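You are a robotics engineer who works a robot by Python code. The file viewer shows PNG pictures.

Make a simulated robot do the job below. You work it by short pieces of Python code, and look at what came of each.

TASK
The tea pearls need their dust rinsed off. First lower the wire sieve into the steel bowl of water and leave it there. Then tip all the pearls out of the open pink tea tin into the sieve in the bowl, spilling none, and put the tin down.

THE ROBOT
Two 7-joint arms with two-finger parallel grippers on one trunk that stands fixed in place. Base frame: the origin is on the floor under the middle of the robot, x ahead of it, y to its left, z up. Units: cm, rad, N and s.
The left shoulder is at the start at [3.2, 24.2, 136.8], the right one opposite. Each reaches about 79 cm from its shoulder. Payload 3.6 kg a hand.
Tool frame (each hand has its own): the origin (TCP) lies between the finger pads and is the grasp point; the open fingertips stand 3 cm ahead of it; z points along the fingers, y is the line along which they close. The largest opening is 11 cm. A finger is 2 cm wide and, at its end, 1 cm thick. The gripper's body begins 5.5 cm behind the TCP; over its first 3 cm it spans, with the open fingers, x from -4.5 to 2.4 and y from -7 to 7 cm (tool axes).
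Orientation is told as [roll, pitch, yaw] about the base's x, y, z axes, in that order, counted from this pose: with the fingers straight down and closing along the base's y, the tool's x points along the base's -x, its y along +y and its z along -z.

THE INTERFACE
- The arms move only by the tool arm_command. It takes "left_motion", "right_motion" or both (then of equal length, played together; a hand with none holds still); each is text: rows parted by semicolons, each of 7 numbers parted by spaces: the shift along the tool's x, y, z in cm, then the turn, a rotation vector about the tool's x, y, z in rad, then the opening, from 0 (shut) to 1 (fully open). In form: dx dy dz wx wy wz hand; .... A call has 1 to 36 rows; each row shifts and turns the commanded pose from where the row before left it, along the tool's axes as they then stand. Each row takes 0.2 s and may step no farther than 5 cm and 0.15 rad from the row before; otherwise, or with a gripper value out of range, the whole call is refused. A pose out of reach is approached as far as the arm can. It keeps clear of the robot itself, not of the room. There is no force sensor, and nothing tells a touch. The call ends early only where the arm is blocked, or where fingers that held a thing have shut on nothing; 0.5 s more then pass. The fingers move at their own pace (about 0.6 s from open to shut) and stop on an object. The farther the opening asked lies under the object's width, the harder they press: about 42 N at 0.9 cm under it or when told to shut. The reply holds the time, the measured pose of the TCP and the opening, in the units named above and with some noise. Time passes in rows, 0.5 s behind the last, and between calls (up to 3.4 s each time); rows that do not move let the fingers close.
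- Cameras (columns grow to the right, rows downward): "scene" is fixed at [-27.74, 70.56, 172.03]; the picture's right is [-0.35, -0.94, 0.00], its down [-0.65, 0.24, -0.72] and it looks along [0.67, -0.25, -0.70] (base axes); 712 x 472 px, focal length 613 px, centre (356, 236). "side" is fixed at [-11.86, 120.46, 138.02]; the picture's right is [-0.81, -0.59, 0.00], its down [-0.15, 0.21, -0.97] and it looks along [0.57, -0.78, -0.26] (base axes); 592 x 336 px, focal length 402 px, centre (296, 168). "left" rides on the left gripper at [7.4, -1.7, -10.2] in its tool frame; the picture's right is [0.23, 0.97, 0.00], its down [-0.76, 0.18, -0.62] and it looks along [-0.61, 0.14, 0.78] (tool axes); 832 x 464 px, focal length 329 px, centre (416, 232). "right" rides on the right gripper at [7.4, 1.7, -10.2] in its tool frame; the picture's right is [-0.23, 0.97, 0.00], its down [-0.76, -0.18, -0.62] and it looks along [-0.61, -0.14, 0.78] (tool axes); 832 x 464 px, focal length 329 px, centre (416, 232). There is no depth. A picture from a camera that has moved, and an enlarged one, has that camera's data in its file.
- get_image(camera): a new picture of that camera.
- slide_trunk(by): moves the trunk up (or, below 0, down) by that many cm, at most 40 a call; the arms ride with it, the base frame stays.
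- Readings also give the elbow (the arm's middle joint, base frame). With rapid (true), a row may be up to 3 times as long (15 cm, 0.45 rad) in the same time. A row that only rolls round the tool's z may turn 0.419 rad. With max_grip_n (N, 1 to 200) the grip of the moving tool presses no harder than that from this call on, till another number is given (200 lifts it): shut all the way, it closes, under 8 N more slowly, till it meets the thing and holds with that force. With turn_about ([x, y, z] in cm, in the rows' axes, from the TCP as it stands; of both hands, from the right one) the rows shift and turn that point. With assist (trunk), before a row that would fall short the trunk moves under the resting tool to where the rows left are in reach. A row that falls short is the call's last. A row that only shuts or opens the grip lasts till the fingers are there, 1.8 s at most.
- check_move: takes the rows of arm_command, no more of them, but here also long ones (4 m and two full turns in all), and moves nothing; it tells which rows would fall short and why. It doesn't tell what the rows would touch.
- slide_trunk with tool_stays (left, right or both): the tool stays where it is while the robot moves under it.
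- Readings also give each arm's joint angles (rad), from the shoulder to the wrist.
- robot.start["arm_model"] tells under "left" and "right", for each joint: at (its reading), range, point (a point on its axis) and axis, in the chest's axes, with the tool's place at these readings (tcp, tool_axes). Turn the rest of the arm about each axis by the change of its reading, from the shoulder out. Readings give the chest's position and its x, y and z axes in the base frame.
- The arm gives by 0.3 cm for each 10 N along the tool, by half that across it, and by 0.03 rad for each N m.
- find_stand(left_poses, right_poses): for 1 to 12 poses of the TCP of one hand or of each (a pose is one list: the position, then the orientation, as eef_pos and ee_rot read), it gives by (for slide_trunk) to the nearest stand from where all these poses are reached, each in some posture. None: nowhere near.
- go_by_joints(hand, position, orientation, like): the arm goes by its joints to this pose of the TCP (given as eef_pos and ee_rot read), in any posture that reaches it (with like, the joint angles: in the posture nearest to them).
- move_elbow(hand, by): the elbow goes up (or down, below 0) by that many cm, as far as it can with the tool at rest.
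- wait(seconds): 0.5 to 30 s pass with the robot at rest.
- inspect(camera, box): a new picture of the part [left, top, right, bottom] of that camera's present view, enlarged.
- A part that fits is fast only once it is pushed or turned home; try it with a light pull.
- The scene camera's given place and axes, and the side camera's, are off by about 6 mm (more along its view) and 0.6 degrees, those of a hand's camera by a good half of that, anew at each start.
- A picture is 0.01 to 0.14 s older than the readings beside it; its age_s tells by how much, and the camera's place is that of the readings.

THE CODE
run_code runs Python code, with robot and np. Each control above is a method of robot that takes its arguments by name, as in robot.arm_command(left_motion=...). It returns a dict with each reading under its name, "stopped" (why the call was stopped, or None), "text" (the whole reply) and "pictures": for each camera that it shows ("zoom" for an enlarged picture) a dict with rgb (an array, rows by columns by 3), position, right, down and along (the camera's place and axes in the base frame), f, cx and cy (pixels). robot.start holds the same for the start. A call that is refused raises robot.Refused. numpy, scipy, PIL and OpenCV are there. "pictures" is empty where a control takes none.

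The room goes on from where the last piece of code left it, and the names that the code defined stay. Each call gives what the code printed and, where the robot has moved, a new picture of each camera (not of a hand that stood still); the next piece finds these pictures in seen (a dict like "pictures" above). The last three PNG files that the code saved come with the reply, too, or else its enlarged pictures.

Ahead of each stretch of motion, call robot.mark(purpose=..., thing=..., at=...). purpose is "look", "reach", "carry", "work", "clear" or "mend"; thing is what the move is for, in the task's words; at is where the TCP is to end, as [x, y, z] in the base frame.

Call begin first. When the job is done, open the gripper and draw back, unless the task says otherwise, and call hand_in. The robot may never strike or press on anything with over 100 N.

Request:
begin()

```text
The code runs in /workdir/runs/start0.
time_s: 0.0
left_eef_pos: [33.78, 40.67, 137.51]
left_ee_rot: [0.002, 0.001, 0.002]
left_opening: 11.01
left_joint angles: [0.059, 2.337, 0.075, 1.885, 2.857, -1.719, 0.806]
left_elbow: [5.54, 46.47, 158.64]
right_eef_pos: [40.98, 4.43, 131.99]
right_ee_rot: [0.001, 0.001, -0.002]
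right_opening: 10.99
right_joint angles: [2.114, 0.049, -1.763, 1.421, -1.611, 1.813, -2.407]
right_elbow: [30.82, -22.6, 151.58]
trunk travel left (down, up): [-48.2, 28.1]
chest position: [1.27, -0.02, 136.9]
chest axes: [[0.9994, 0.0004, -0.0342], [-0.0004, 1.0, -0.0002], [0.0342, 0.0002, 0.9994]]
at 0 s; pictures: scene, right, left, side
```

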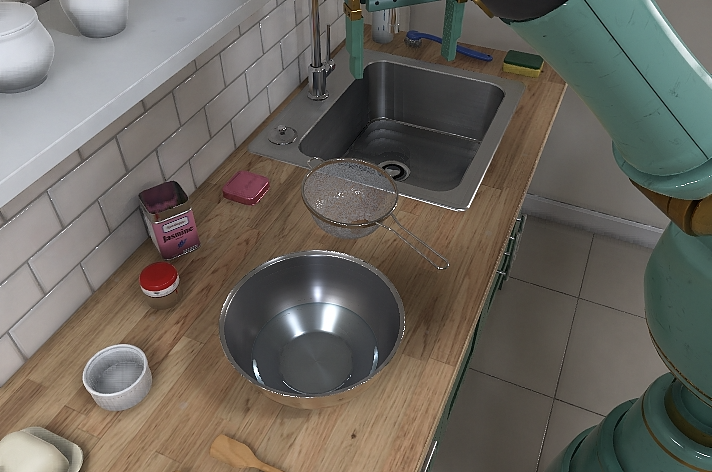

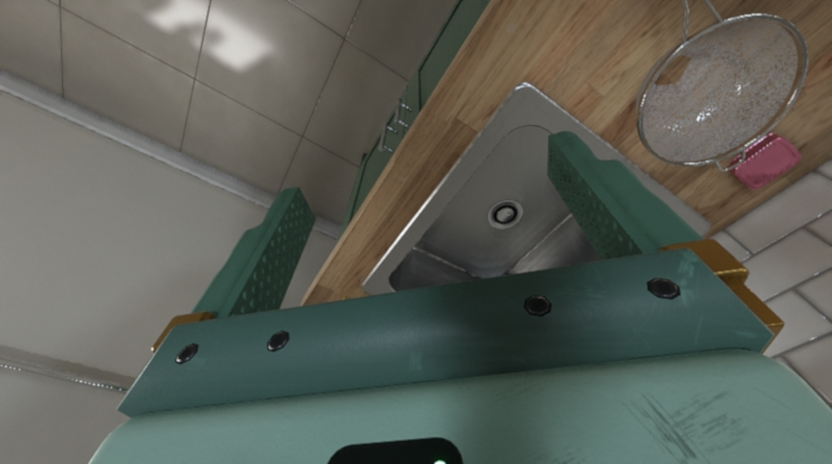

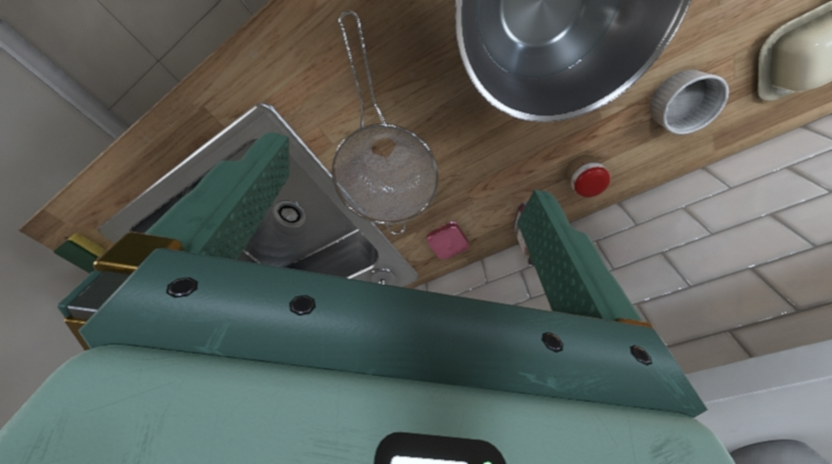

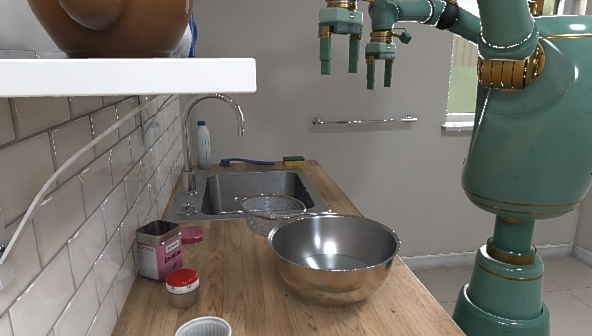

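```python
from PIL import Image
import json
S=robot.start
print(S.keys())
print(S['arm_model'])
for c,p in S['pictures'].items(): print(c,{k:v for k,v in p.items() if k!='rgb'})
z1=robot.inspect(camera='scene',box=[280,140,470,290])
z2=robot.inspect(camera='scene',box=[120,160,280,320])
z3=robot.inspect(camera='side',box=[220,170,420,315])
for z in (z1,z2,z3): print({k:v for k,v in z['pictures']['zoom'].items() if k!='rgb'}, z['pictures']['zoom']['rgb'].shape)
```

```text
dict_keys(['stopped', 'text', 'time_s', 'left_eef_pos', 'left_ee_rot', 'left_opening', 'left_joint angles', 'left_elbow', 'right_eef_pos', 'right_ee_rot', 'right_opening', 'right_joint angles', 'right_elbow', 'trunk travel left (down, up)', 'chest position', 'chest axes', 'pictures', 'arm_model'])
{'left': {'at': [0.05864, 2.3363, 0.0754, 1.88548, 2.85728, -1.71863, 0.80599], 'range': [[-1.15192, 2.96706], [-0.40143, 2.56563], [-2.56563, 2.56563], [0.03491, 2.51327], [-2.86234, 2.86234], [-2.86234, 2.86234], [-3.00197, 3.00197]], 'point': [[1.95, 17.34, 0.03], [1.95, 24.14, 0.03], [1.57, 30.89, 6.51], [3.57, 46.48, 21.95], [13.16, 45.92, 22.98], [31.89, 40.58, 20.9], [32.08, 40.58, 15.4]], 'axis': [[0.0, -1.0, -0.0002], [0.9983, 0.0, 0.059], [0.0409, -0.7209, -0.6919], [0.1176, 0.6911, -0.7131], [-0.9562, 0.2727, 0.1066], [-0.6411, -0.6006, 0.4778], [-0.0348, -0.0006, 0.9994]], 'slides': [False, False, False, False, False, False, False], 'tcp': [32.55, 40.59, 1.91], 'tool_axes': [[-0.9994, -0.0012, -0.0348], [-0.0013, 1.0, 0.0005], [0.0348, 0.0006, -0.9994]]}, 'right': {'at': [2.11359, 0.04887, -1.76348, 1.42105, -1.61076, 1.8134, -2.40751], 'range': [[-1.15192, 2.96706], [-0.40143, 2.56563], [-2.56563, 2.56563], [0.03491, 2.51327], [-2.86234, 2.86234], [-2.86234, 2.86234], [-3.00197, 3.00197]], 'point':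 [[1.95, -17.4, 0.02], [1.95, -24.2, 0.02], [9.95, -24.66, 4.85], [29.04, -22.87, 15.72], [33.89, -14.57, 16.71], [39.11, 4.27, 15.53], [39.29, 4.28, 10.03]], 'axis': [[0.0, -1.0, -0.0002], [0.5168, 0.0002, -0.8561], [0.8551, -0.0489, 0.5161], [-0.4992, 0.1912, 0.8451], [0.2661, 0.9621, -0.0604], [-0.5631, 0.643, -0.519], [0.0338, 0.0007, -0.9994]], 'slides': [False, False, False, False, False, False, False], 'tcp': [39.75, 4.29, -3.46], 'tool_axes': [[-0.9994, -0.0003, -0.0338], [-0.0004, 1.0, 0.0007], [0.0338, 0.0007, -0.9994]]}}
scene {'position': array([-27.74,  70.56, 172.03]), 'right': array([-0.3521, -0.936 ,  0.    ]), 'down': array([-0.6506,  0.2447, -0.7189]), 'along': array([ 0.6729, -0.2531, -0.6951]), 'f': 612.7, 'cx': 356.0, 'cy': 236.0, 'age_s': 0.038}
right {'position': array([ 33.55,   6.14, 142.23]), 'right': array([2.256e-01, 9.742e-01, 2.000e-04]), 'down': array([ 0.7618, -0.1766,  0.6233]), 'along': array([ 0.6072, -0.1404, -0.782 ]), 'f': 329.1, 'cx': 416.0, 'cy': 232.0, 'age_s': 0.052}
left {'position': array([ 26.52,  38.8 , 147.72]), 'right': array([-0.229 ,  0.9735, -0.0016]), 'down': array([0.7608, 0.18  , 0.6235]), 'along': array([ 0.6073,  0.1416, -0.7818]), 'f': 329.1, 'cx': 416.0, 'cy': 232.0, 'age_s': 0.023}
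side {'position': array([-11.86, 120.46, 138.02]), 'right': array([-0.8105, -0.5858,  0.    ]), 'down': array([-0.1524,  0.2108, -0.9656]), 'along': array([ 0.5656, -0.7826, -0.2601]), 'f': 401.9, 'cx': 296.0, 'cy': 168.0, 'age_s': 0.036}
{'position': array([-27.74,  70.56, 172.03]), 'right': array([-0.3521, -0.936 ,  0.    ]), 'down': array([-0.6506,  0.2447, -0.7189]), 'along': array([ 0.6729, -0.2531, -0.6951]), 'f': 1927.9, 'cx': 296.2, 'cy': 302.1, 'age_s': 0.038} (472, 712, 3)
{'position': array([-27.74,  70.56, 172.03]), 'right': array([-0.3521, -0.936 ,  0.    ]), 'down': array([-0.6506,  0.2447, -0.7189]), 'along': array([ 0.6729, -0.2531, -0.6951]), 'f': 1807.4, 'cx': 816.2, 'cy': 224.2, 'age_s': 0.038} (472, 712, 3)
{'position': array([-11.86, 120.46, 138.02]), 'right': array([-0.8105, -0.5858,  0.    ]), 'down': array([-0.1524,  0.2108, -0.9656]), 'along': array([ 0.5656, -0.7826, -0.2601]), 'f': 931.3, 'cx': 240.4, 'cy': -4.6, 'age_s': 0.036} (336, 592, 3)
at 0 s; pictures: 002_zoom.png, 003_zoom.png, 004_zoom.png
```

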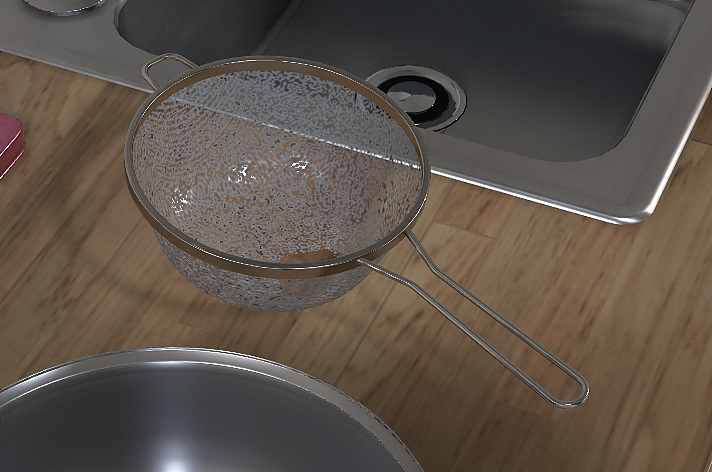

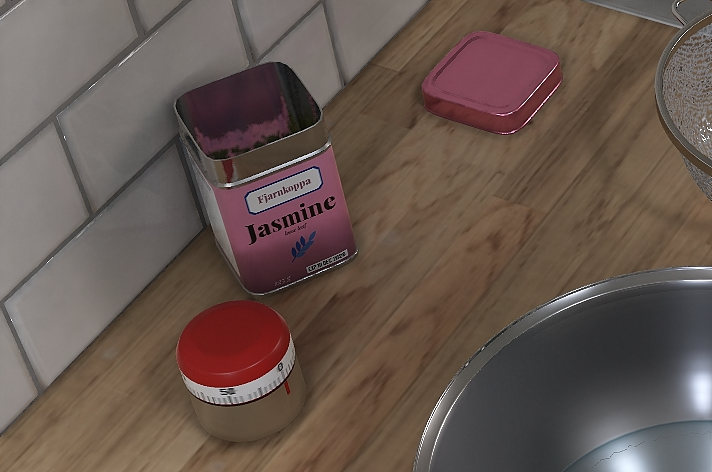

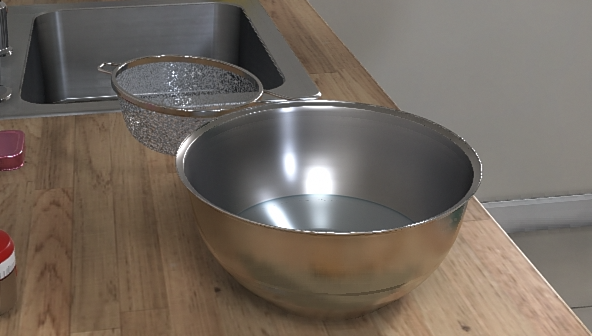

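```python
z4=robot.inspect(camera='left',box=[280,0,520,250])
z5=robot.inspect(camera='side',box=[115,205,225,315])
z6=robot.inspect(camera='scene',box=[200,235,430,420])
for z in (z4,z5,z6): print({k:v for k,v in z['pictures']['zoom'].items() if k!='rgb'}, z['pictures']['zoom']['rgb'].shape)
```

```text
{'position': array([ 26.52,  38.8 , 147.72]), 'right': array([-0.229 ,  0.9735, -0.0016]), 'down': array([0.7608, 0.18  , 0.6235]), 'along': array([ 0.6073,  0.1416, -0.7818]), 'f': 610.8, 'cx': 445.7, 'cy': 430.6, 'age_s': 0.023} (464, 832, 3)
{'position': array([-11.86, 120.46, 138.02]), 'right': array([-0.8105, -0.5858,  0.    ]), 'down': array([-0.1524,  0.2108, -0.9656]), 'along': array([ 0.5656, -0.7826, -0.2601]), 'f': 1227.6, 'cx': 680.9, 'cy': -113.0, 'age_s': 0.036} (336, 592, 3)
{'position': array([-27.74,  70.56, 172.03]), 'right': array([-0.3521, -0.936 ,  0.    ]), 'down': array([-0.6506,  0.2447, -0.7189]), 'along': array([ 0.6729, -0.2531, -0.6951]), 'f': 1563.2, 'cx': 460.6, 'cy': 2.6, 'age_s': 0.038} (472, 712, 3)
at 0 s; pictures: 005_zoom.png, 006_zoom.png, 007_zoom.png
```

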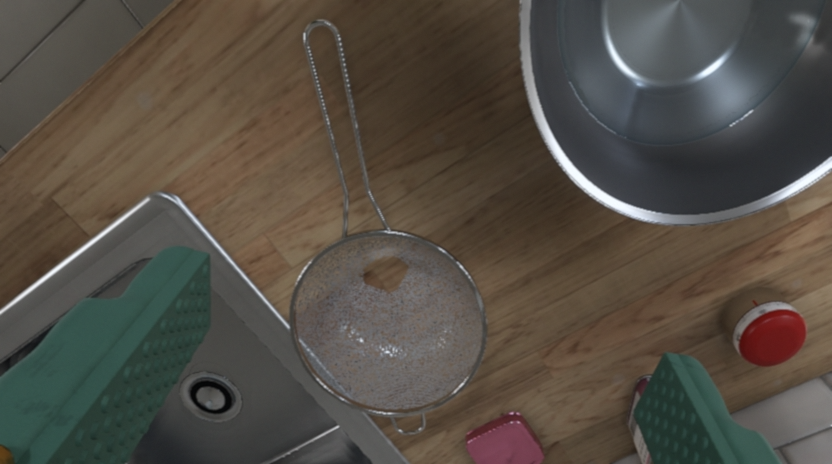

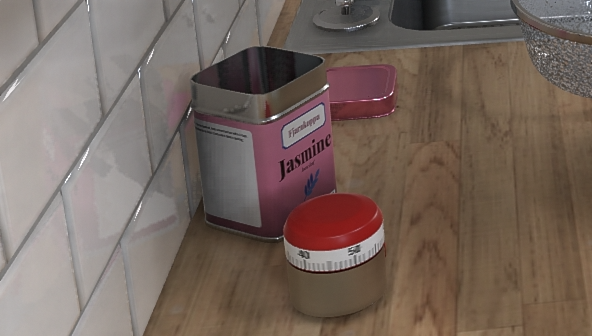

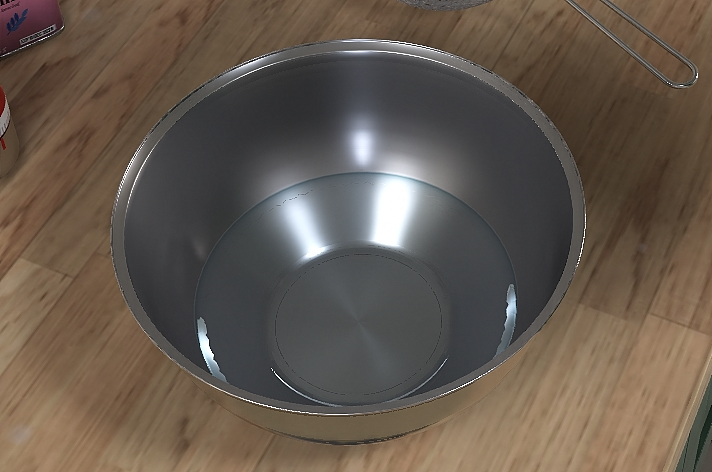

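```python
z7=robot.inspect(camera='right',box=[600,0,832,200])
z8=robot.inspect(camera='left',box=[420,0,740,280])
z9=robot.inspect(camera='side',box=[225,180,345,250])
for z in (z7,z8,z9): print({k:v for k,v in z['pictures']['zoom'].items() if k!='rgb'}, z['pictures']['zoom']['rgb'].shape)
```

```text
{'position': array([ 33.55,   6.14, 142.23]), 'right': array([2.256e-01, 9.742e-01, 2.000e-04]), 'down': array([ 0.7618, -0.1766,  0.6233]), 'along': array([ 0.6072, -0.1404, -0.782 ]), 'f': 763.5, 'cx': -133.1, 'cy': 538.2, 'age_s': 0.052} (464, 832, 3)
{'position': array([ 26.52,  38.8 , 147.72]), 'right': array([-0.229 ,  0.9735, -0.0016]), 'down': array([0.7608, 0.18  , 0.6235]), 'along': array([ 0.6073,  0.1416, -0.7818]), 'f': 545.3, 'cx': 144.2, 'cy': 384.5, 'age_s': 0.023} (464, 832, 3)
{'position': array([-11.86, 120.46, 138.02]), 'right': array([-0.8105, -0.5858,  0.    ]), 'down': array([-0.1524,  0.2108, -0.9656]), 'along': array([ 0.5656, -0.7826, -0.2601]), 'f': 1929.0, 'cx': 348.8, 'cy': -57.6, 'age_s': 0.036} (336, 592, 3)
at 0 s; pictures: 008_zoom.png, 009_zoom.png, 010_zoom.png
```

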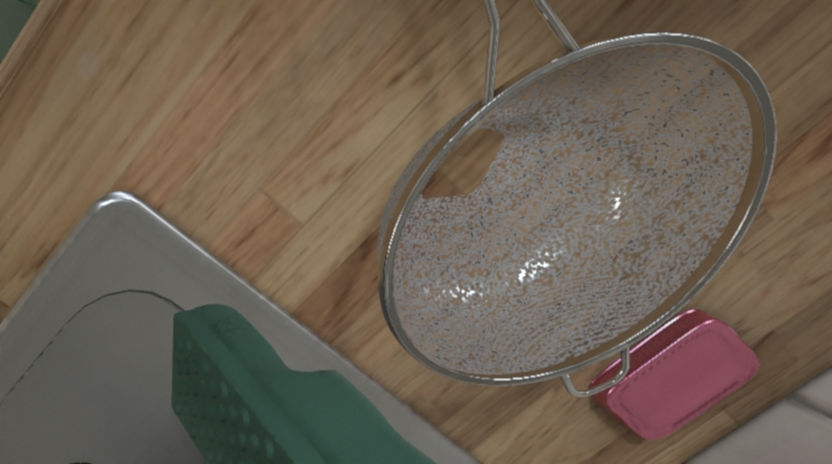

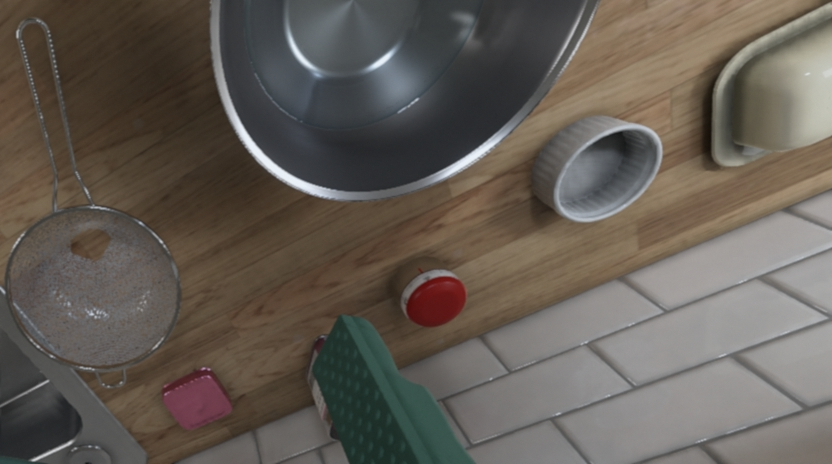

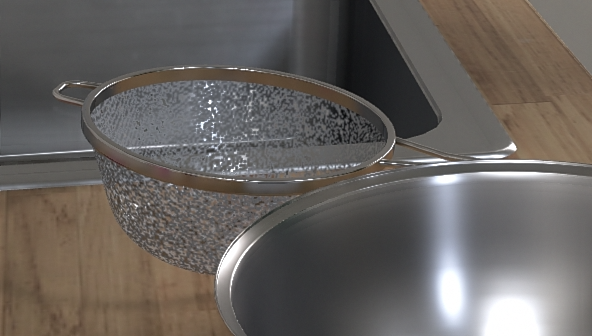

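```python
from scipy.optimize import least_squares
from scipy.spatial.transform import Rotation as Rot
import cv2
def P(z): return z['pictures']['zoom'] if 'pictures' in z else z
def ray(p,uv):
    p=P(p)
    d=p['along']+p['right']*(uv[0]-p['cx'])/p['f']+p['down']*(uv[1]-p['cy'])/p['f']
    return np.array(p['position'],float),d/np.linalg.norm(d)
def proj(p,X):
    p=P(p); d=np.array(X,float)-p['position']
    z=d@p['along']
    return np.stack([p['cx']+p['f']*(d@p['right'])/z,p['cy']+p['f']*(d@p['down'])/z],-1)
def tri(*obs):
    A=np.zeros((3,3));b=np.zeros(3);rs=[]
    for p,uv in obs:
        o,d=ray(p,uv);M=np.eye(3)-np.outer(d,d);A+=M;b+=M@o;rs.append((o,M))
    X=np.linalg.solve(A,b)
    return X.round(2),[round(float(np.linalg.norm(M@(X-o))),2) for o,M in rs]
def onz(p,uv,z):
    o,d=ray(p,uv);return (o+d*(z-o[2])/d[2]).round(2)
SP=S['pictures']
print('handle end',tri((z1,(580,400)),(z4,(320,21))))
print('handle root A(+y)',tri((z1,(360,260)),(z4,(389,231)),(z7,(577,51)),(z9,(380,161))))
print('handle root B(-y)',tri((z1,(408,232)),(z4,(345,237)),(z7,(489,101)),(z9,(397,141))))
print('hook',tri((z1,(157,60)),(z4,(411,433)),(z7,(603,388)),(z9,(60,88))))
print('sink corner',tri((z1,(642,220)),(z4,(163,193)),(z7,(116,192)),(z9,(515,152))))
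print('timer top',tri((z2,(234,340)),(z5,(333,216)),(z8,(437,301))))
print('lid top',tri((z2,(492,72)),(z7,(685,380)),(z8,(199,402))))
print('bowl bottom',tri((z6,(358,323)),(z8,(354,2))))
print('drain',tri((z1,(415,97)),(z4,(211,397)),(SP['right'],(506,214))))
print('tin bottom corner',tri((z2,(254,297)),(z5,(272,240))))
print('tin top corner near',tri((z2,(217,160)),(z5,(260,95))))
print('tin top corner right',tri((z2,(323,117)),(z5,(325,60))))
print('tin top corner left',tri((z2,(176,100)),(z5,(191,79))))
print('tin top corner far',tri((z2,(282,63)),(z5,(255,46))))
```

```text
handle end (array([32.77, 31.36, 96.64]), [0.22, 0.22])
handle root A(+y) (array([45.55, 38.67, 98.46]), [0.51, 0.25, 0.27, 0.36])
handle root B(-y) (array([46.9 , 35.17, 98.3 ]), [0.49, 0.2, 0.32, 0.43])
hook (array([ 64.33,  44.4 , 100.59]), [0.62, 0.34, 0.23, 0.37])
sink corner (array([49.13, 18.24, 91.93]), [0.27, 0.15, 0.26, 0.46])
timer top (array([47.93, 76.39, 96.71]), [0.68, 0.36, 0.49])
lid top (array([70.99, 57.04, 92.6 ]), [0.33, 0.23, 0.54])
bowl bottom (array([25.94, 56.91, 91.48]), [0.16, 0.16])
drain (array([85.34, 17.35, 74.72]), [0.32, 0.38, 0.08])
tin bottom corner (array([55.29, 75.81, 92.47]), [0.05, 0.05])
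tin top corner near (array([ 55.61,  75.5 , 103.2 ]), [0.13, 0.13])
tin top corner right (array([ 56.9 ,  69.2 , 103.33]), [0.26, 0.26])
tin top corner left (array([ 61.29,  77.  , 103.5 ]), [0.24, 0.24])
tin top corner far (array([ 62.86,  70.7 , 103.38]), [0.16, 0.16])
at 0 s; pictures: none, as the robot has not moved
```

```python
camof={}
def camname(p):
    p=P(p)
    for c in SP:
        if np.linalg.norm(SP[c]['position']-p['position'])<0.3: return c
pts={
'hend':[(z1,(580,400)),(z4,(320,21))],
'rootA':[(z1,(360,260)),(z4,(389,231)),(z7,(577,51)),(z9,(380,161))],
'rootB':[(z1,(408,232)),(z4,(345,237)),(z7,(489,101)),(z9,(397,141))],
'bendA':[(z1,(415,286)),(z4,(369,192))],
'bendB':[(z1,(437,273)),(z4,(346,197)),(z7,(495,22))],
'hook':[(z1,(157,60)),(z4,(411,433)),(z7,(603,388)),(z9,(60,88))],
'sink':[(z1,(642,220)),(z4,(163,193)),(z7,(116,192)),(z9,(515,152))],
'timer':[(z2,(234,340)),(z5,(333,216)),(z8,(437,301))],
'lid':[(z2,(492,72)),(z7,(685,380)),(z8,(199,402))],
'bowlb':[(z6,(358,323)),(z8,(354,2))],
'drain':[(z1,(415,97)),(z4,(211,397)),(SP['right'],(506,214))],
'tb':[(z2,(254,297)),(z5,(272,240))],
'tn':[(z2,(217,160)),(z5,(260,95))],
'tr':[(z2,(323,117)),(z5,(325,60))],
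'tl':[(z2,(176,100)),(z5,(191,79))],
'tf':[(z2,(282,63)),(z5,(255,46))]}
bowlrim=[(z6,u) for u in [(110,240),(125,175),(170,110),(250,60),(360,39),(450,55),(520,92),(570,150),(587,220),(572,285),(525,345),(450,393),(350,415),(260,404),(180,364),(125,300)]]+\
 [(z3,u) for u in [(176,162),(200,126),(260,104),(320,100),(400,111),(460,138),(483,170),(460,207),(400,229),(340,235),(260,226),(200,200)]]+\
 [(z8,u) for u in [(210,20),(213,75),(235,137),(280,182),(350,202),(420,191),(490,154),(550,90),(598,10)]]
sieverim=[(z1,u) for u in [(124,155),(140,108),(195,68),(270,55),(340,68),(400,106),(431,170),(414,224),(360,259),(290,269),(210,254),(150,213)]]+\
 [(z4,u) for u in [(290,315),(310,262),(385,230),(450,254),(486,320),(466,382),(395,415),(320,384)]]+\
 [(z7,u) for u in [(384,280),(420,180),(520,80),(660,33),(740,57),(776,135),(745,235),(660,328),(500,385),(410,348)]]+\
 [(z9,u) for u in [(82,112),(120,78),(210,66),(300,77),(370,105),(396,138),(350,173),(260,183),(160,169),(100,142)]]
cams=['scene','side','left','right']
def adj(p,x):
    p=dict(P(p));i=cams.index(camname(p));R=Rot.from_rotvec(x[6*i+3:6*i+6]).as_matrix()
    p['position']=p['position']+x[6*i:6*i+3]
    for k in('right','down','along'):p[k]=R@p[k]
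    return p
names=list(pts)
def res(x):
    r=[]
    for i,c in enumerate(cams):
        s=1 if i<2 else .55
        r+=list(x[6*i:6*i+3]/(.5*s))+list(x[6*i+3:6*i+6]/(.007*s))
    for j,n in enumerate(names):
        X=x[34+3*j:37+3*j]
        for p,uv in pts[n]:
            o,d=ray(adj(p,x),uv);r+=list(np.cross(d,X-o)/.15)
    b=x[24:28]
    for p,uv in bowlrim:
        o,d=ray(adj(p,x),uv);X=o+d*(b[2]-o[2])/d[2]
        r.append((np.linalg.norm(X-b[:3])-b[3])/.2)
    s=x[28:34];n=np.array([s[4],s[5],1]);n/=np.linalg.norm(n)
    for p,uv in sieverim:
        o,d=ray(adj(p,x),uv);X=o+d*((s[:3]-o)@n)/(d@n)
        r.append((np.linalg.norm(X-s[:3])-s[3])/.2)
    return np.array(r)
x0=np.r_[np.zeros(24),[26,57,103,14],[54,40,99,8,0,0],np.concatenate([tri(*pts[n])[0] for n in names])]
sol=least_squares(res,x0);X0=sol.x
np.set_printoptions(suppress=True,precision=3,linewidth=150)
print(X0[:24].reshape(4,6));print('bowl',X0[24:28],'sieve',X0[28:34],'rms',np.sqrt(np.mean(sol.fun**2)))
W={n:X0[34+3*j:37+3*j] for j,n in enumerate(names)}
for n in W:print(n,W[n])
A=lambda p:adj(p,X0)
for uv in [(425,455),(500,260),(565,85)]:print('front edge',onz(A(SP['scene']),uv,91.5))
for uv in [(0,388),(130,258),(245,142)]:print('wall',onz(A(SP['scene']),uv,91.5))
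for uv in [(832,116),(620,205),(430,280)]:print('wall L',onz(A(SP['left']),uv,91.5))
for uv in [(112,335),(135,280)]:print('wall S',onz(A(SP['side']),uv,91.5))
for c in ['scene','side']:
    Image.fromarray(SP[c]['rgb']).resize((SP[c]['rgb'].shape[1]*2,SP[c]['rgb'].shape[0]*2),Image.LANCZOS).save(c+'2.png')
```

```text
[[ 0.613 -0.254 -0.149  0.002  0.004 -0.003]
 [ 0.002  0.163 -0.126  0.004  0.001  0.005]
 [-0.156  0.225  0.217  0.002 -0.002 -0.   ]
 [-0.03  -0.198 -0.134 -0.003  0.001  0.001]]
bowl [ 25.649  56.853 103.337  13.065] sieve [54.616 40.304 98.848  9.006 -0.093 -0.06 ] rms 0.371529887736835
hend [32.62  31.481 96.717]
rootA [45.821 38.737 97.833]
rootB [47.21  35.205 97.642]
bendA [43.132 36.577 97.427]
bendB [43.894 34.858 97.225]
hook [64.778 44.508 99.961]
sink [49.551 18.073 91.059]
timer [48.131 76.636 96.436]
lid [70.978 56.971 92.408]
bowlb [25.754 56.945 92.028]
drain [85.777 17.109 73.953]
tb [56.781 75.525 91.059]
tn [ 57.045  75.196 102.031]
tr [ 58.327  68.818 102.157]
tl [ 62.865  76.717 102.299]
tf [ 64.428  70.326 102.171]
front edge [ 6.25 47.5  91.5 ]
front edge [34.9  18.94 91.5 ]
front edge [ 82.12 -27.39  91.5 ]
wall [ 38.4  102.49  91.5 ]
wall [59.16 81.37 91.5 ]
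wall [86.82 53.53 91.5 ]
wall L [ 29.26 112.9   91.5 ]
wall L [53.79 88.66 91.5 ]
wall L [84.46 56.25 91.5 ]
wall S [49.3  91.27 91.5 ]
wall S [62.27 78.49 91.5 ]
at 0 s; pictures: scene2.png, side2.png
```

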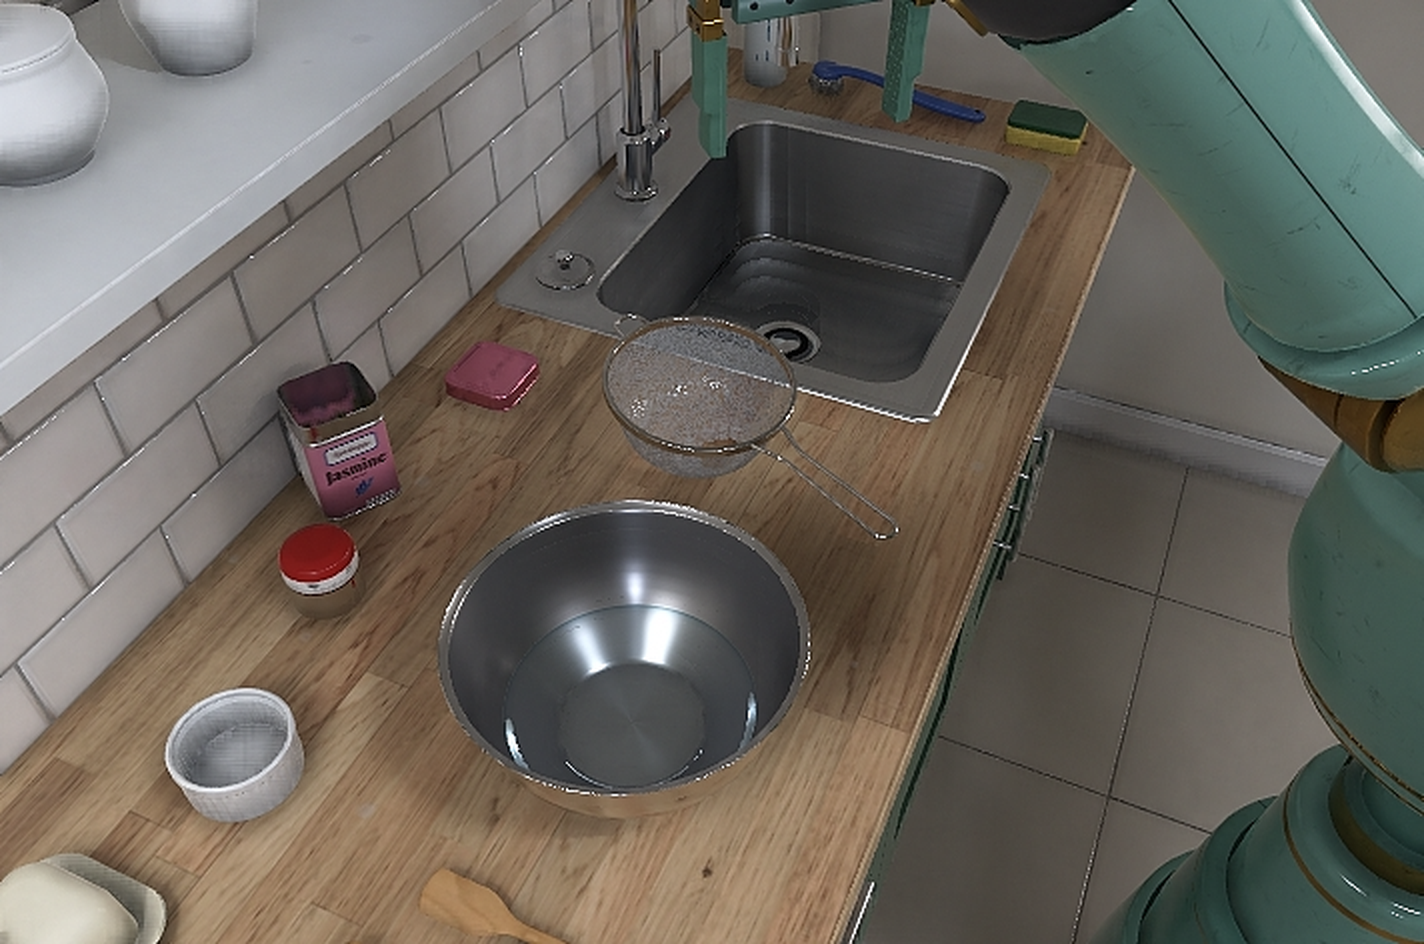

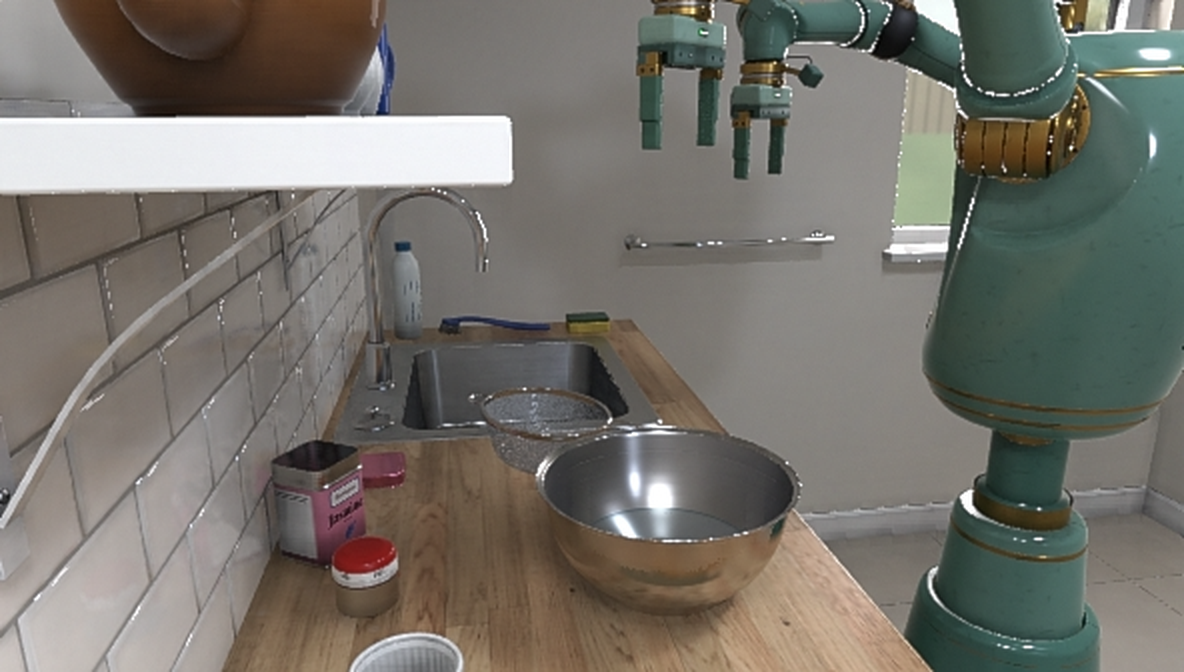

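```python
def circfit(obs,x0):
    def f(b):
        r=[]
        for p,uv in obs:
            o,d=ray(A(p),uv);X=o+d*(b[2]-o[2])/d[2];r.append(np.linalg.norm(X-b[:3])-b[3])
        return r
    s=least_squares(f,x0);return s.x,np.abs(s.fun).max()
print('water',circfit([(z6,u) for u in [(196,300),(519,295),(360,172),(250,207),(470,212),(210,255)]]+[(z8,u) for u in [(248,30),(270,95),(330,129),(400,113),(460,58),(485,0)]],[25,57,96,9]))
print('floor',circfit([(z6,u) for u in [(275,325),(442,322),(358,253),(358,394)]]+[(z8,u) for u in [(288,20),(340,71),(395,48),(420,5)]],[25,57,92,5]))
# shelf
for z in (128,130,131,132,133,134):
    a=onz(A(SP['scene']),(0,182),z);b=onz(A(SP['scene']),(250,0),z);c=onz(A(SP['side']),(255,58),z)
    print(z,a,b,c,a[:2].sum(),b[:2].sum(),c[:2].sum())
R0=np.diag([-1.,1,-1])
def Rrpy(rpy): return Rot.from_euler('xyz',rpy).as_matrix()@R0
def rpyR(R): return Rot.from_matrix(R@R0.T).as_euler('xyz')
for pd in (10,20,30,40,50,70,90):
    pose=[59.2,72.4,98,0,-np.radians(90-pd),np.radians(13)]
    try:
        r=robot.find_stand(left_poses=[pose]);print(pd,r['text'])
    except Exception as e: print(pd,e)
za=robot.inspect(camera='scene',box=[125,175,215,265])
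zb=robot.inspect(camera='side',box=[128,215,192,285])
zc=robot.inspect(camera='side',box=[305,0,445,95])
```

```text
water (array([25.523, 57.006, 95.005,  9.5  ]), np.float64(0.19773179192516466))
floor (array([25.669, 56.95 , 92.414,  5.226]), np.float64(0.3458667037376397))
128 [ 37.37  88.78 128.  ] [ 74.93  50.78 128.  ] [-19572.29  22046.28    128.  ] 126.15 125.71000000000001 2473.989999999998
130 [ 34.43  87.93 130.  ] [ 70.28  51.67 130.  ] [-15618.39  17614.28    130.  ] 122.36000000000001 121.95 1995.8899999999994
131 [ 32.96  87.51 131.  ] [ 67.95  52.12 131.  ] [-13641.44  15398.27    131.  ] 120.47 120.07 1756.83
132 [ 31.49  87.09 132.  ] [ 65.63  52.56 132.  ] [-11664.48  13182.27    132.  ] 118.58 118.19 1517.7900000000009
133 [ 30.02  86.67 133.  ] [ 63.3   53.01 133.  ] [-9687.53 10966.27   133.  ] 116.69 116.31 1278.7399999999998
134 [ 28.55  86.25 134.  ] [ 60.98  53.45 134.  ] [-7710.58  8750.27   134.  ] 114.8 114.43 1039.6900000000005
10 by: -40.0
20 by: -40.0
30 by: -40.0
40 by: -40.0
50 by: None
70 by: None
90 by: None
at 0 s; pictures: scene, side, 018_zoom.png, 019_zoom.png, 020_zoom.png
```

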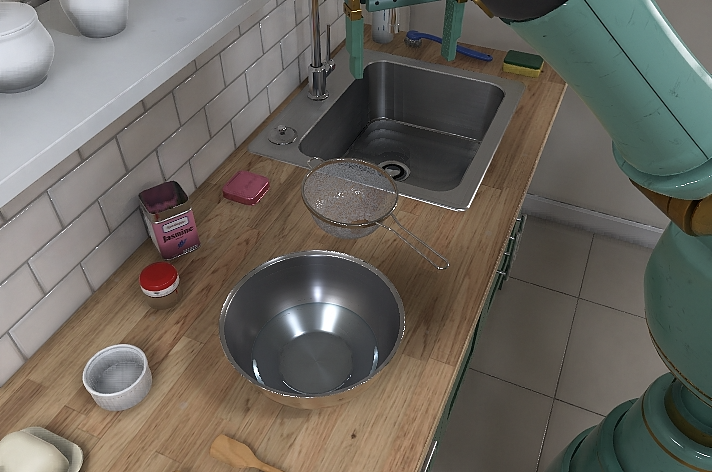

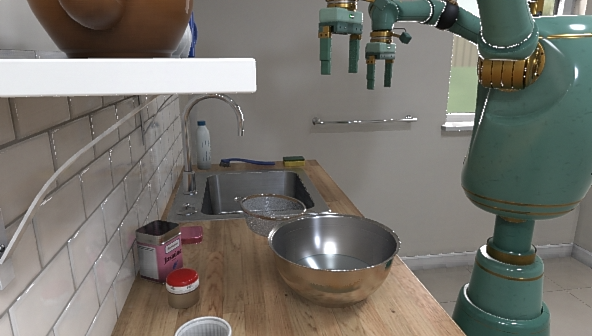

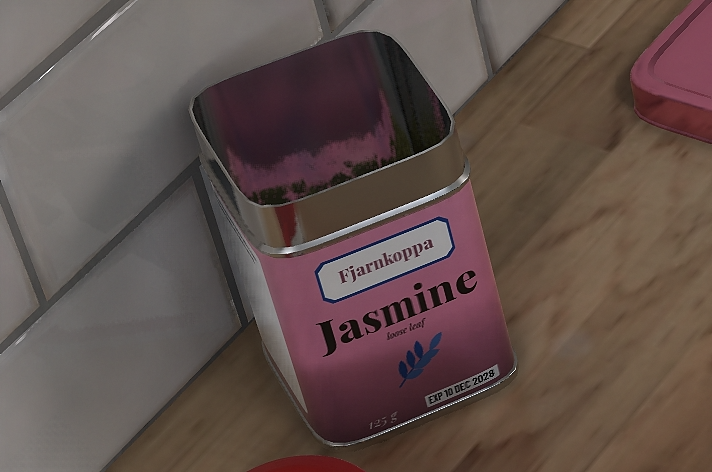

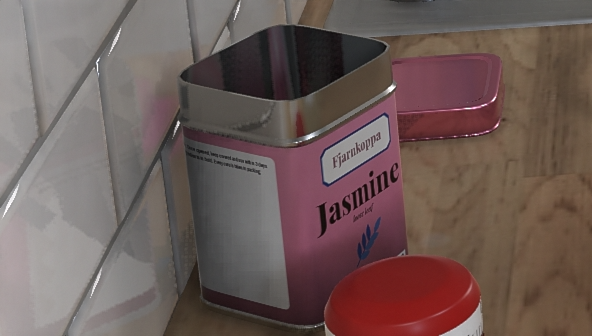

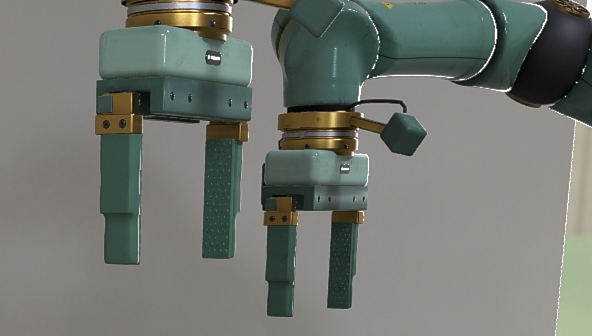

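```python
AM=S['arm_model']
def rotm(a,t):
    K=np.array([[0,-a[2],a[1]],[a[2],0,-a[0]],[-a[1],a[0],0]]);return np.eye(3)+np.sin(t)*K+(1-np.cos(t))*K@K
MM={h:dict(at=np.array(m['at']),pt=np.array(m['point']),ax=np.array([np.array(a)/np.linalg.norm(a) for a in m['axis']]),tcp=np.array(m['tcp']),R=np.array(m['tool_axes']).T,rg=np.array(m['range'])) for h,m in AM.items()}
def fk(h,q,ch):
    m=MM[h];R=np.eye(3);t=np.zeros(3);ps=[];axs=[]
    for i in range(7):
        ps.append(R@m['pt'][i]+t);axs.append(R@m['ax'][i])
        Ri=rotm(m['ax'][i],q[i]-m['at'][i]);t=R@(m['pt'][i]-Ri@m['pt'][i])+t;R=R@Ri
    c,C=ch
    return C@(R@m['tcp']+t)+c,C@R@m['R'],np.array(ps)@C.T+c,np.array(axs)@C.T
def chest(r): return np.array(r['chest position']),np.array(r['chest axes']).T
for h in('left','right'):
    p,R,ps,_=fk(h,S[h+'_joint angles'],chest(S));print(p,rpyR(R));print(ps)
m=MM['left'];print(np.linalg.norm(m['pt'][3]-m['pt'][1]),np.linalg.norm(m['pt'][5]-m['pt'][3]))
for pd in (0,10,20,30,40):
  out=[]
  for back in (-6,-4,-2,0,1,2,3,4,6,8,10):
    pose=[59.2-back*.668,72.4-back*.744,98,0,-np.radians(90-pd),np.radians(13)]
    r=robot.find_stand(left_poses=[pose]);out.append(r.get('by'))
  print(pd,out)
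```

```text
[ 33.851  40.61  137.711] [ 0.002 -0.001  0.002]
[[  3.213  17.321 136.86 ]
 [  3.21   24.121 136.858]
 [  3.047  30.867 143.351]
 [  5.562  46.451 158.721]
 [ 15.182  45.901 159.426]
 [ 33.836  40.582 156.712]
 [ 33.839  40.587 151.209]]
[ 40.885   4.295 132.113] [ 0.001 -0.001  0.001]
[[  3.226 -17.419 136.857]
 [  3.229 -24.219 136.858]
 [ 11.388 -24.676 141.415]
 [ 30.833 -22.879 151.635]
 [ 35.709 -14.577 152.463]
 [ 40.878   4.266 151.113]
 [ 40.874   4.279 145.61 ]]
31.339853222374856 28.947105209329653
0 [-40.0, -40.0, -40.0, -40.0, -40.0, -40.0, -40.0, -40.0, -30.0, -30.0, -20.0]
10 [-40.0, -40.0, -40.0, -40.0, -40.0, -40.0, -40.0, -40.0, -30.0, -30.0, -20.0]
20 [None, -40.0, -40.0, -40.0, -40.0, -40.0, -40.0, -40.0, -30.0, -30.0, -20.0]
30 [None, -40.0, -40.0, -40.0, -40.0, -40.0, -40.0, -40.0, -30.0, -30.0, -20.0]
40 [None, None, -40.0, -40.0, -40.0, -40.0, -40.0, -40.0, -40.0, -30.0, -30.0]
at 0 s; pictures: scene, side
```

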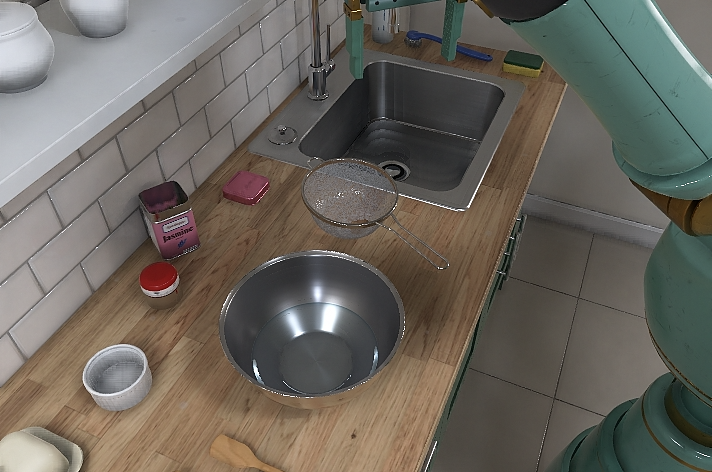

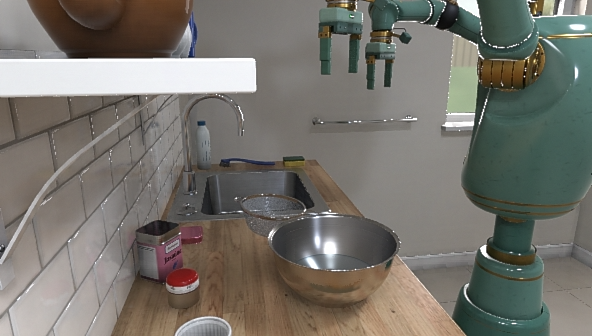

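```python
import time
def stand(L=None,Rr=None):
    kw={}
    if L: kw['left_poses']=[list(map(float,p)) for p in L]
    if Rr: kw['right_poses']=[list(map(float,p)) for p in Rr]
    return robot.find_stand(**kw).get('by')
t=time.time()
for z in (137,117,107,97):
    print(z,[(x,stand([[x,24.2,z,0,-np.pi/2,0]])) for x in (76,78,79,80,81,82,84,88,92,96,100,104,108,112,116,120)],time.time()-t)
```

```text
137 [(76, -10.0), (78, -10.0), (79, -10.0), (80, -10.0), (81, None), (82, None), (84, None), (88, None), (92, None), (96, None), (100, None), (104, None), (108, None), (112, None), (116, None), (120, None)] 0.8433961868286133
117 [(76, -30.0), (78, -30.0), (79, -40.0), (80, -40.0), (81, -40.0), (82, -40.0), (84, -40.0), (88, -40.0), (92, None), (96, None), (100, None), (104, None), (108, None), (112, None), (116, None), (120, None)] 1.8532917499542236
107 [(76, -30.0), (78, -30.0), (79, -30.0), (80, -40.0), (81, -40.0), (82, -40.0), (84, -40.0), (88, -40.0), (92, None), (96, None), (100, None), (104, None), (108, None), (112, None), (116, None), (120, None)] 3.040973663330078
97 [(76, -30.0), (78, -30.0), (79, -40.0), (80, -40.0), (81, -40.0), (82, -40.0), (84, -40.0), (88, -40.0), (92, -40.0), (96, None), (100, None), (104, None), (108, None), (112, None), (116, None), (120, None)] 3.9238457679748535
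at 0 s; pictures: scene, side
```

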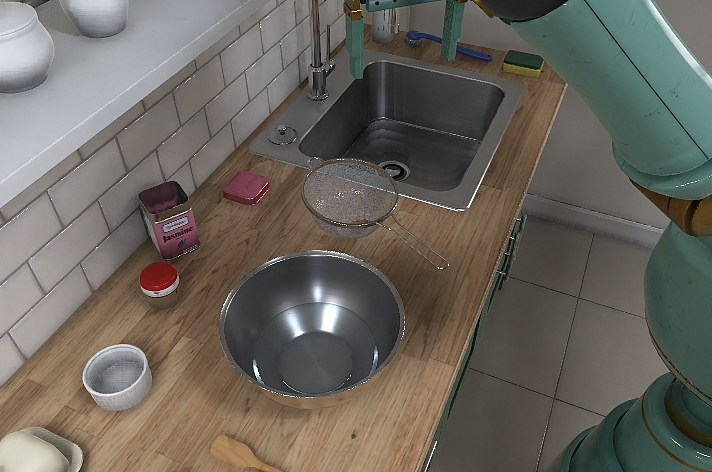

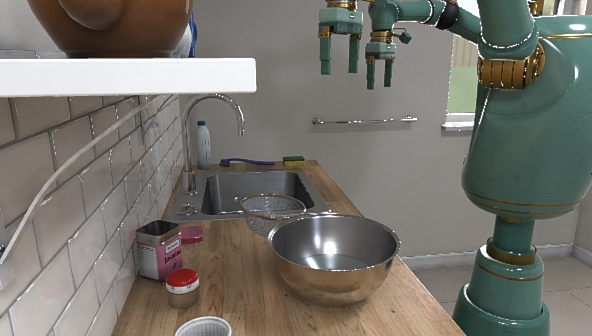

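```python
for z in (177,167,157,147,137,127,117,107,97,87,77,67,57):
    row=[];last='s'
    for x in np.arange(56,100,1.0):
        b=stand([[x,24.2,z,0,-np.pi/2,0]])
        if b!=last: row.append((float(x),b));last=b
        if b is None: break
    print(z,row)
print(robot.find_stand(left_poses=[[33.78, 40.67, 137.51,0,0,0]])['text'])
```

```text
177 [(56.0, 10.0), (60.0, 20.0), (75.0, None)]
167 [(56.0, 0.0), (61.0, 10.0), (66.0, 20.0), (78.0, None)]
157 [(56.0, 0.0), (67.0, 10.0), (70.0, 20.0), (79.0, None)]
147 [(56.0, 0.0), (79.0, None)]
137 [(56.0, 0.0), (71.0, -10.0), (81.0, None)]
127 [(56.0, 0.0), (70.0, -10.0), (73.0, -20.0), (77.0, -30.0), (85.0, None)]
117 [(56.0, 0.0), (67.0, -10.0), (72.0, -20.0), (76.0, -30.0), (79.0, -40.0), (89.0, None)]
107 [(56.0, 0.0), (61.0, -10.0), (69.0, -20.0), (75.0, -30.0), (80.0, -40.0), (92.0, None)]
97 [(56.0, -10.0), (63.0, -20.0), (72.0, -30.0), (79.0, -40.0), (93.0, None)]
87 [(56.0, -20.0), (66.0, -30.0), (76.0, -40.0), (92.0, None)]
77 [(56.0, -30.0), (70.0, -40.0), (90.0, None)]
67 [(56.0, -30.0), (60.0, -40.0), (85.0, None)]
57 [(56.0, -40.0), (78.0, None)]
by: 0.0
at 0 s; pictures: scene, side
```

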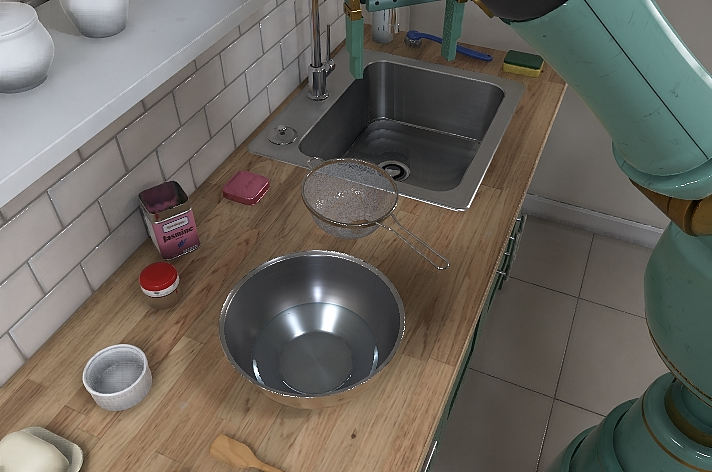

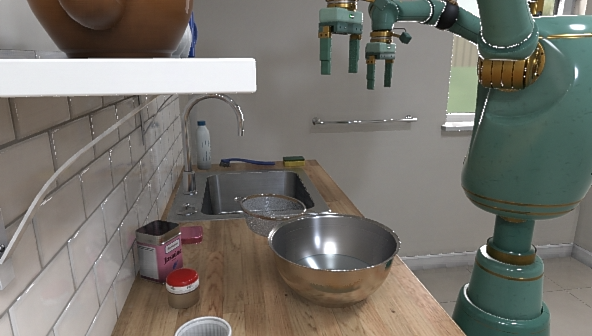

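```python
def overlay(p,curves,name,scale=2,adjust=True):
    q=A(p) if adjust else P(p)
    im=cv2.resize(np.ascontiguousarray(P(p)['rgb']),None,fx=scale,fy=scale,interpolation=cv2.INTER_CUBIC)
    for c,col in curves:
        uv=proj(q,c)*scale
        for u in uv.reshape(-1,2):
            if np.all(np.abs(u)<1e4): cv2.circle(im,(int(round(u[0])),int(round(u[1]))),1,col,-1)
    Image.fromarray(im).save(name)
def circle(c,r,n=(0,0,1),N=72):
    n=np.array(n,float);n/=np.linalg.norm(n);a=np.cross([0,1,0],n);a/=np.linalg.norm(a);b=np.cross(n,a)
    t=np.linspace(0,2*np.pi,N,endpoint=False);return np.array(c)+r*(np.outer(np.cos(t),a)+np.outer(np.sin(t),b))
def hull(obs,c,n,depths):
    n=np.array(n,float);n/=np.linalg.norm(n);out=[]
    for dd in depths:
        cc=np.array(c)-n*dd;rs=[]
        for p,uv in obs:
            o,d=ray(A(p),uv);X=o+d*((cc-o)@n)/(d@n);rs.append(np.linalg.norm(X-cc))
        out.append((dd,round(float(min(rs)),2)))
    return out
BC=X0[24:27].copy();SC=X0[28:31].copy();SN=np.array([X0[32],X0[33],1]);SN/=np.linalg.norm(SN)
print('bowl outer',hull([(z3,u) for u in [(192,205),(200,235),(222,268),(250,292),(285,311),(325,318),(370,310),(410,288),(440,260),(458,230),(467,205)]],BC,(0,0,1),[1,2,3,4,5,6,7,8,9,10,11,11.5,12,12.5]))
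print('sieve',hull([(z9,u) for u in [(95,155),(103,190),(120,228),(150,255),(185,268),(212,273)]]+[(z1,u) for u in [(153,232),(170,262),(200,290),(240,307),(280,312),(330,302),(365,278)]],SC,SN,[1,2,3,4,5,6,7,7.5,8,8.5]))
print('patch',tri((A(z4),(386,273)),(A(z7),(460,162))))
print('patch corner',tri((A(z4),(409,266)),(A(z7),(504,136))),tri((A(z4),(393,292)),(A(z7),(470,192))))
print('knot',tri((A(z4),(142,102)),(A(z7),(90,64)),(A(SP['scene']),(488,233))))
print('joint',tri((A(z4),(52,198)),(A(SP['right']),(457,118)),(A(SP['scene']),(504,187))))
# tin fit: rounded square rim
def sdrs(p,hx,hy,r):
    q=np.abs(p)-[hx-r,hy-r];return np.linalg.norm(np.maximum(q,0),axis=-1)+np.minimum(q.max(-1),0)-r
tinrim=[(za,u) for u in [(191,102),(205,85),(270,60),(340,34),(370,30),(395,41),(425,80),(452,120),(445,140),(390,166),(330,190),(275,206),(248,200),(220,160),(200,125)]]+[(zb,u) for u in [(181,76),(225,50),(270,27),(290,23),(340,31),(380,39),(389,48),(350,73),(305,97),(280,101),(230,92),(192,85)]]
def f(b):
    r=[]
    for p,uv in tinrim:
        o,d=ray(A(p),uv);X=o+d*(b[2]-o[2])/d[2];v=rotm([0,0,1],-b[3])@(X-b[:3]);r.append(sdrs(v[:2],b[4],b[5],b[6]))
    return r
s=least_squares(f,[60.7,72.7,102,.22,3.7,3.7,1]);TIN=s.x;print('tin',TIN,np.degrees(TIN[3]),np.abs(s.fun).max())
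print(robot.check_move(left_motion='0 0 20 0 0 0 1'))
```

```text
bowl outer [(1, 12.58), (2, 12.14), (3, 11.8), (4, 11.59), (5, 11.43), (6, 10.98), (7, 10.42), (8, 9.77), (9, 8.87), (10, 8.14), (11, 6.9), (11.5, 6.33), (12, 5.67), (12.5, 4.94)]
sieve [(1, 9.03), (2, 8.22), (3, 8.08), (4, 7.69), (5, 7.16), (6, 6.72), (7, 5.62), (7.5, 4.59), (8, 3.56), (8.5, 2.55)]
patch (array([52.8 , 39.11, 90.47]), [0.09, 0.09])
patch corner (array([51.64, 41.22, 90.59]), [0.04, 0.04]) (array([54.78, 40.17, 90.42]), [0.02, 0.02])
knot (array([42.3 , 16.9 , 90.96]), [0.18, 0.1, 0.18])
joint (array([52.28,  8.06, 91.61]), [0.36, 0.12, 0.27])
tin [ 60.632  72.83  102.204   0.231   3.656   3.614   1.442] 13.225589658638407 0.3428761952610164
{'stopped': None, 'text': 'every row is in reach', 'every row is in reach': '', 'pictures': {}}
at 0 s; pictures: scene, side
```

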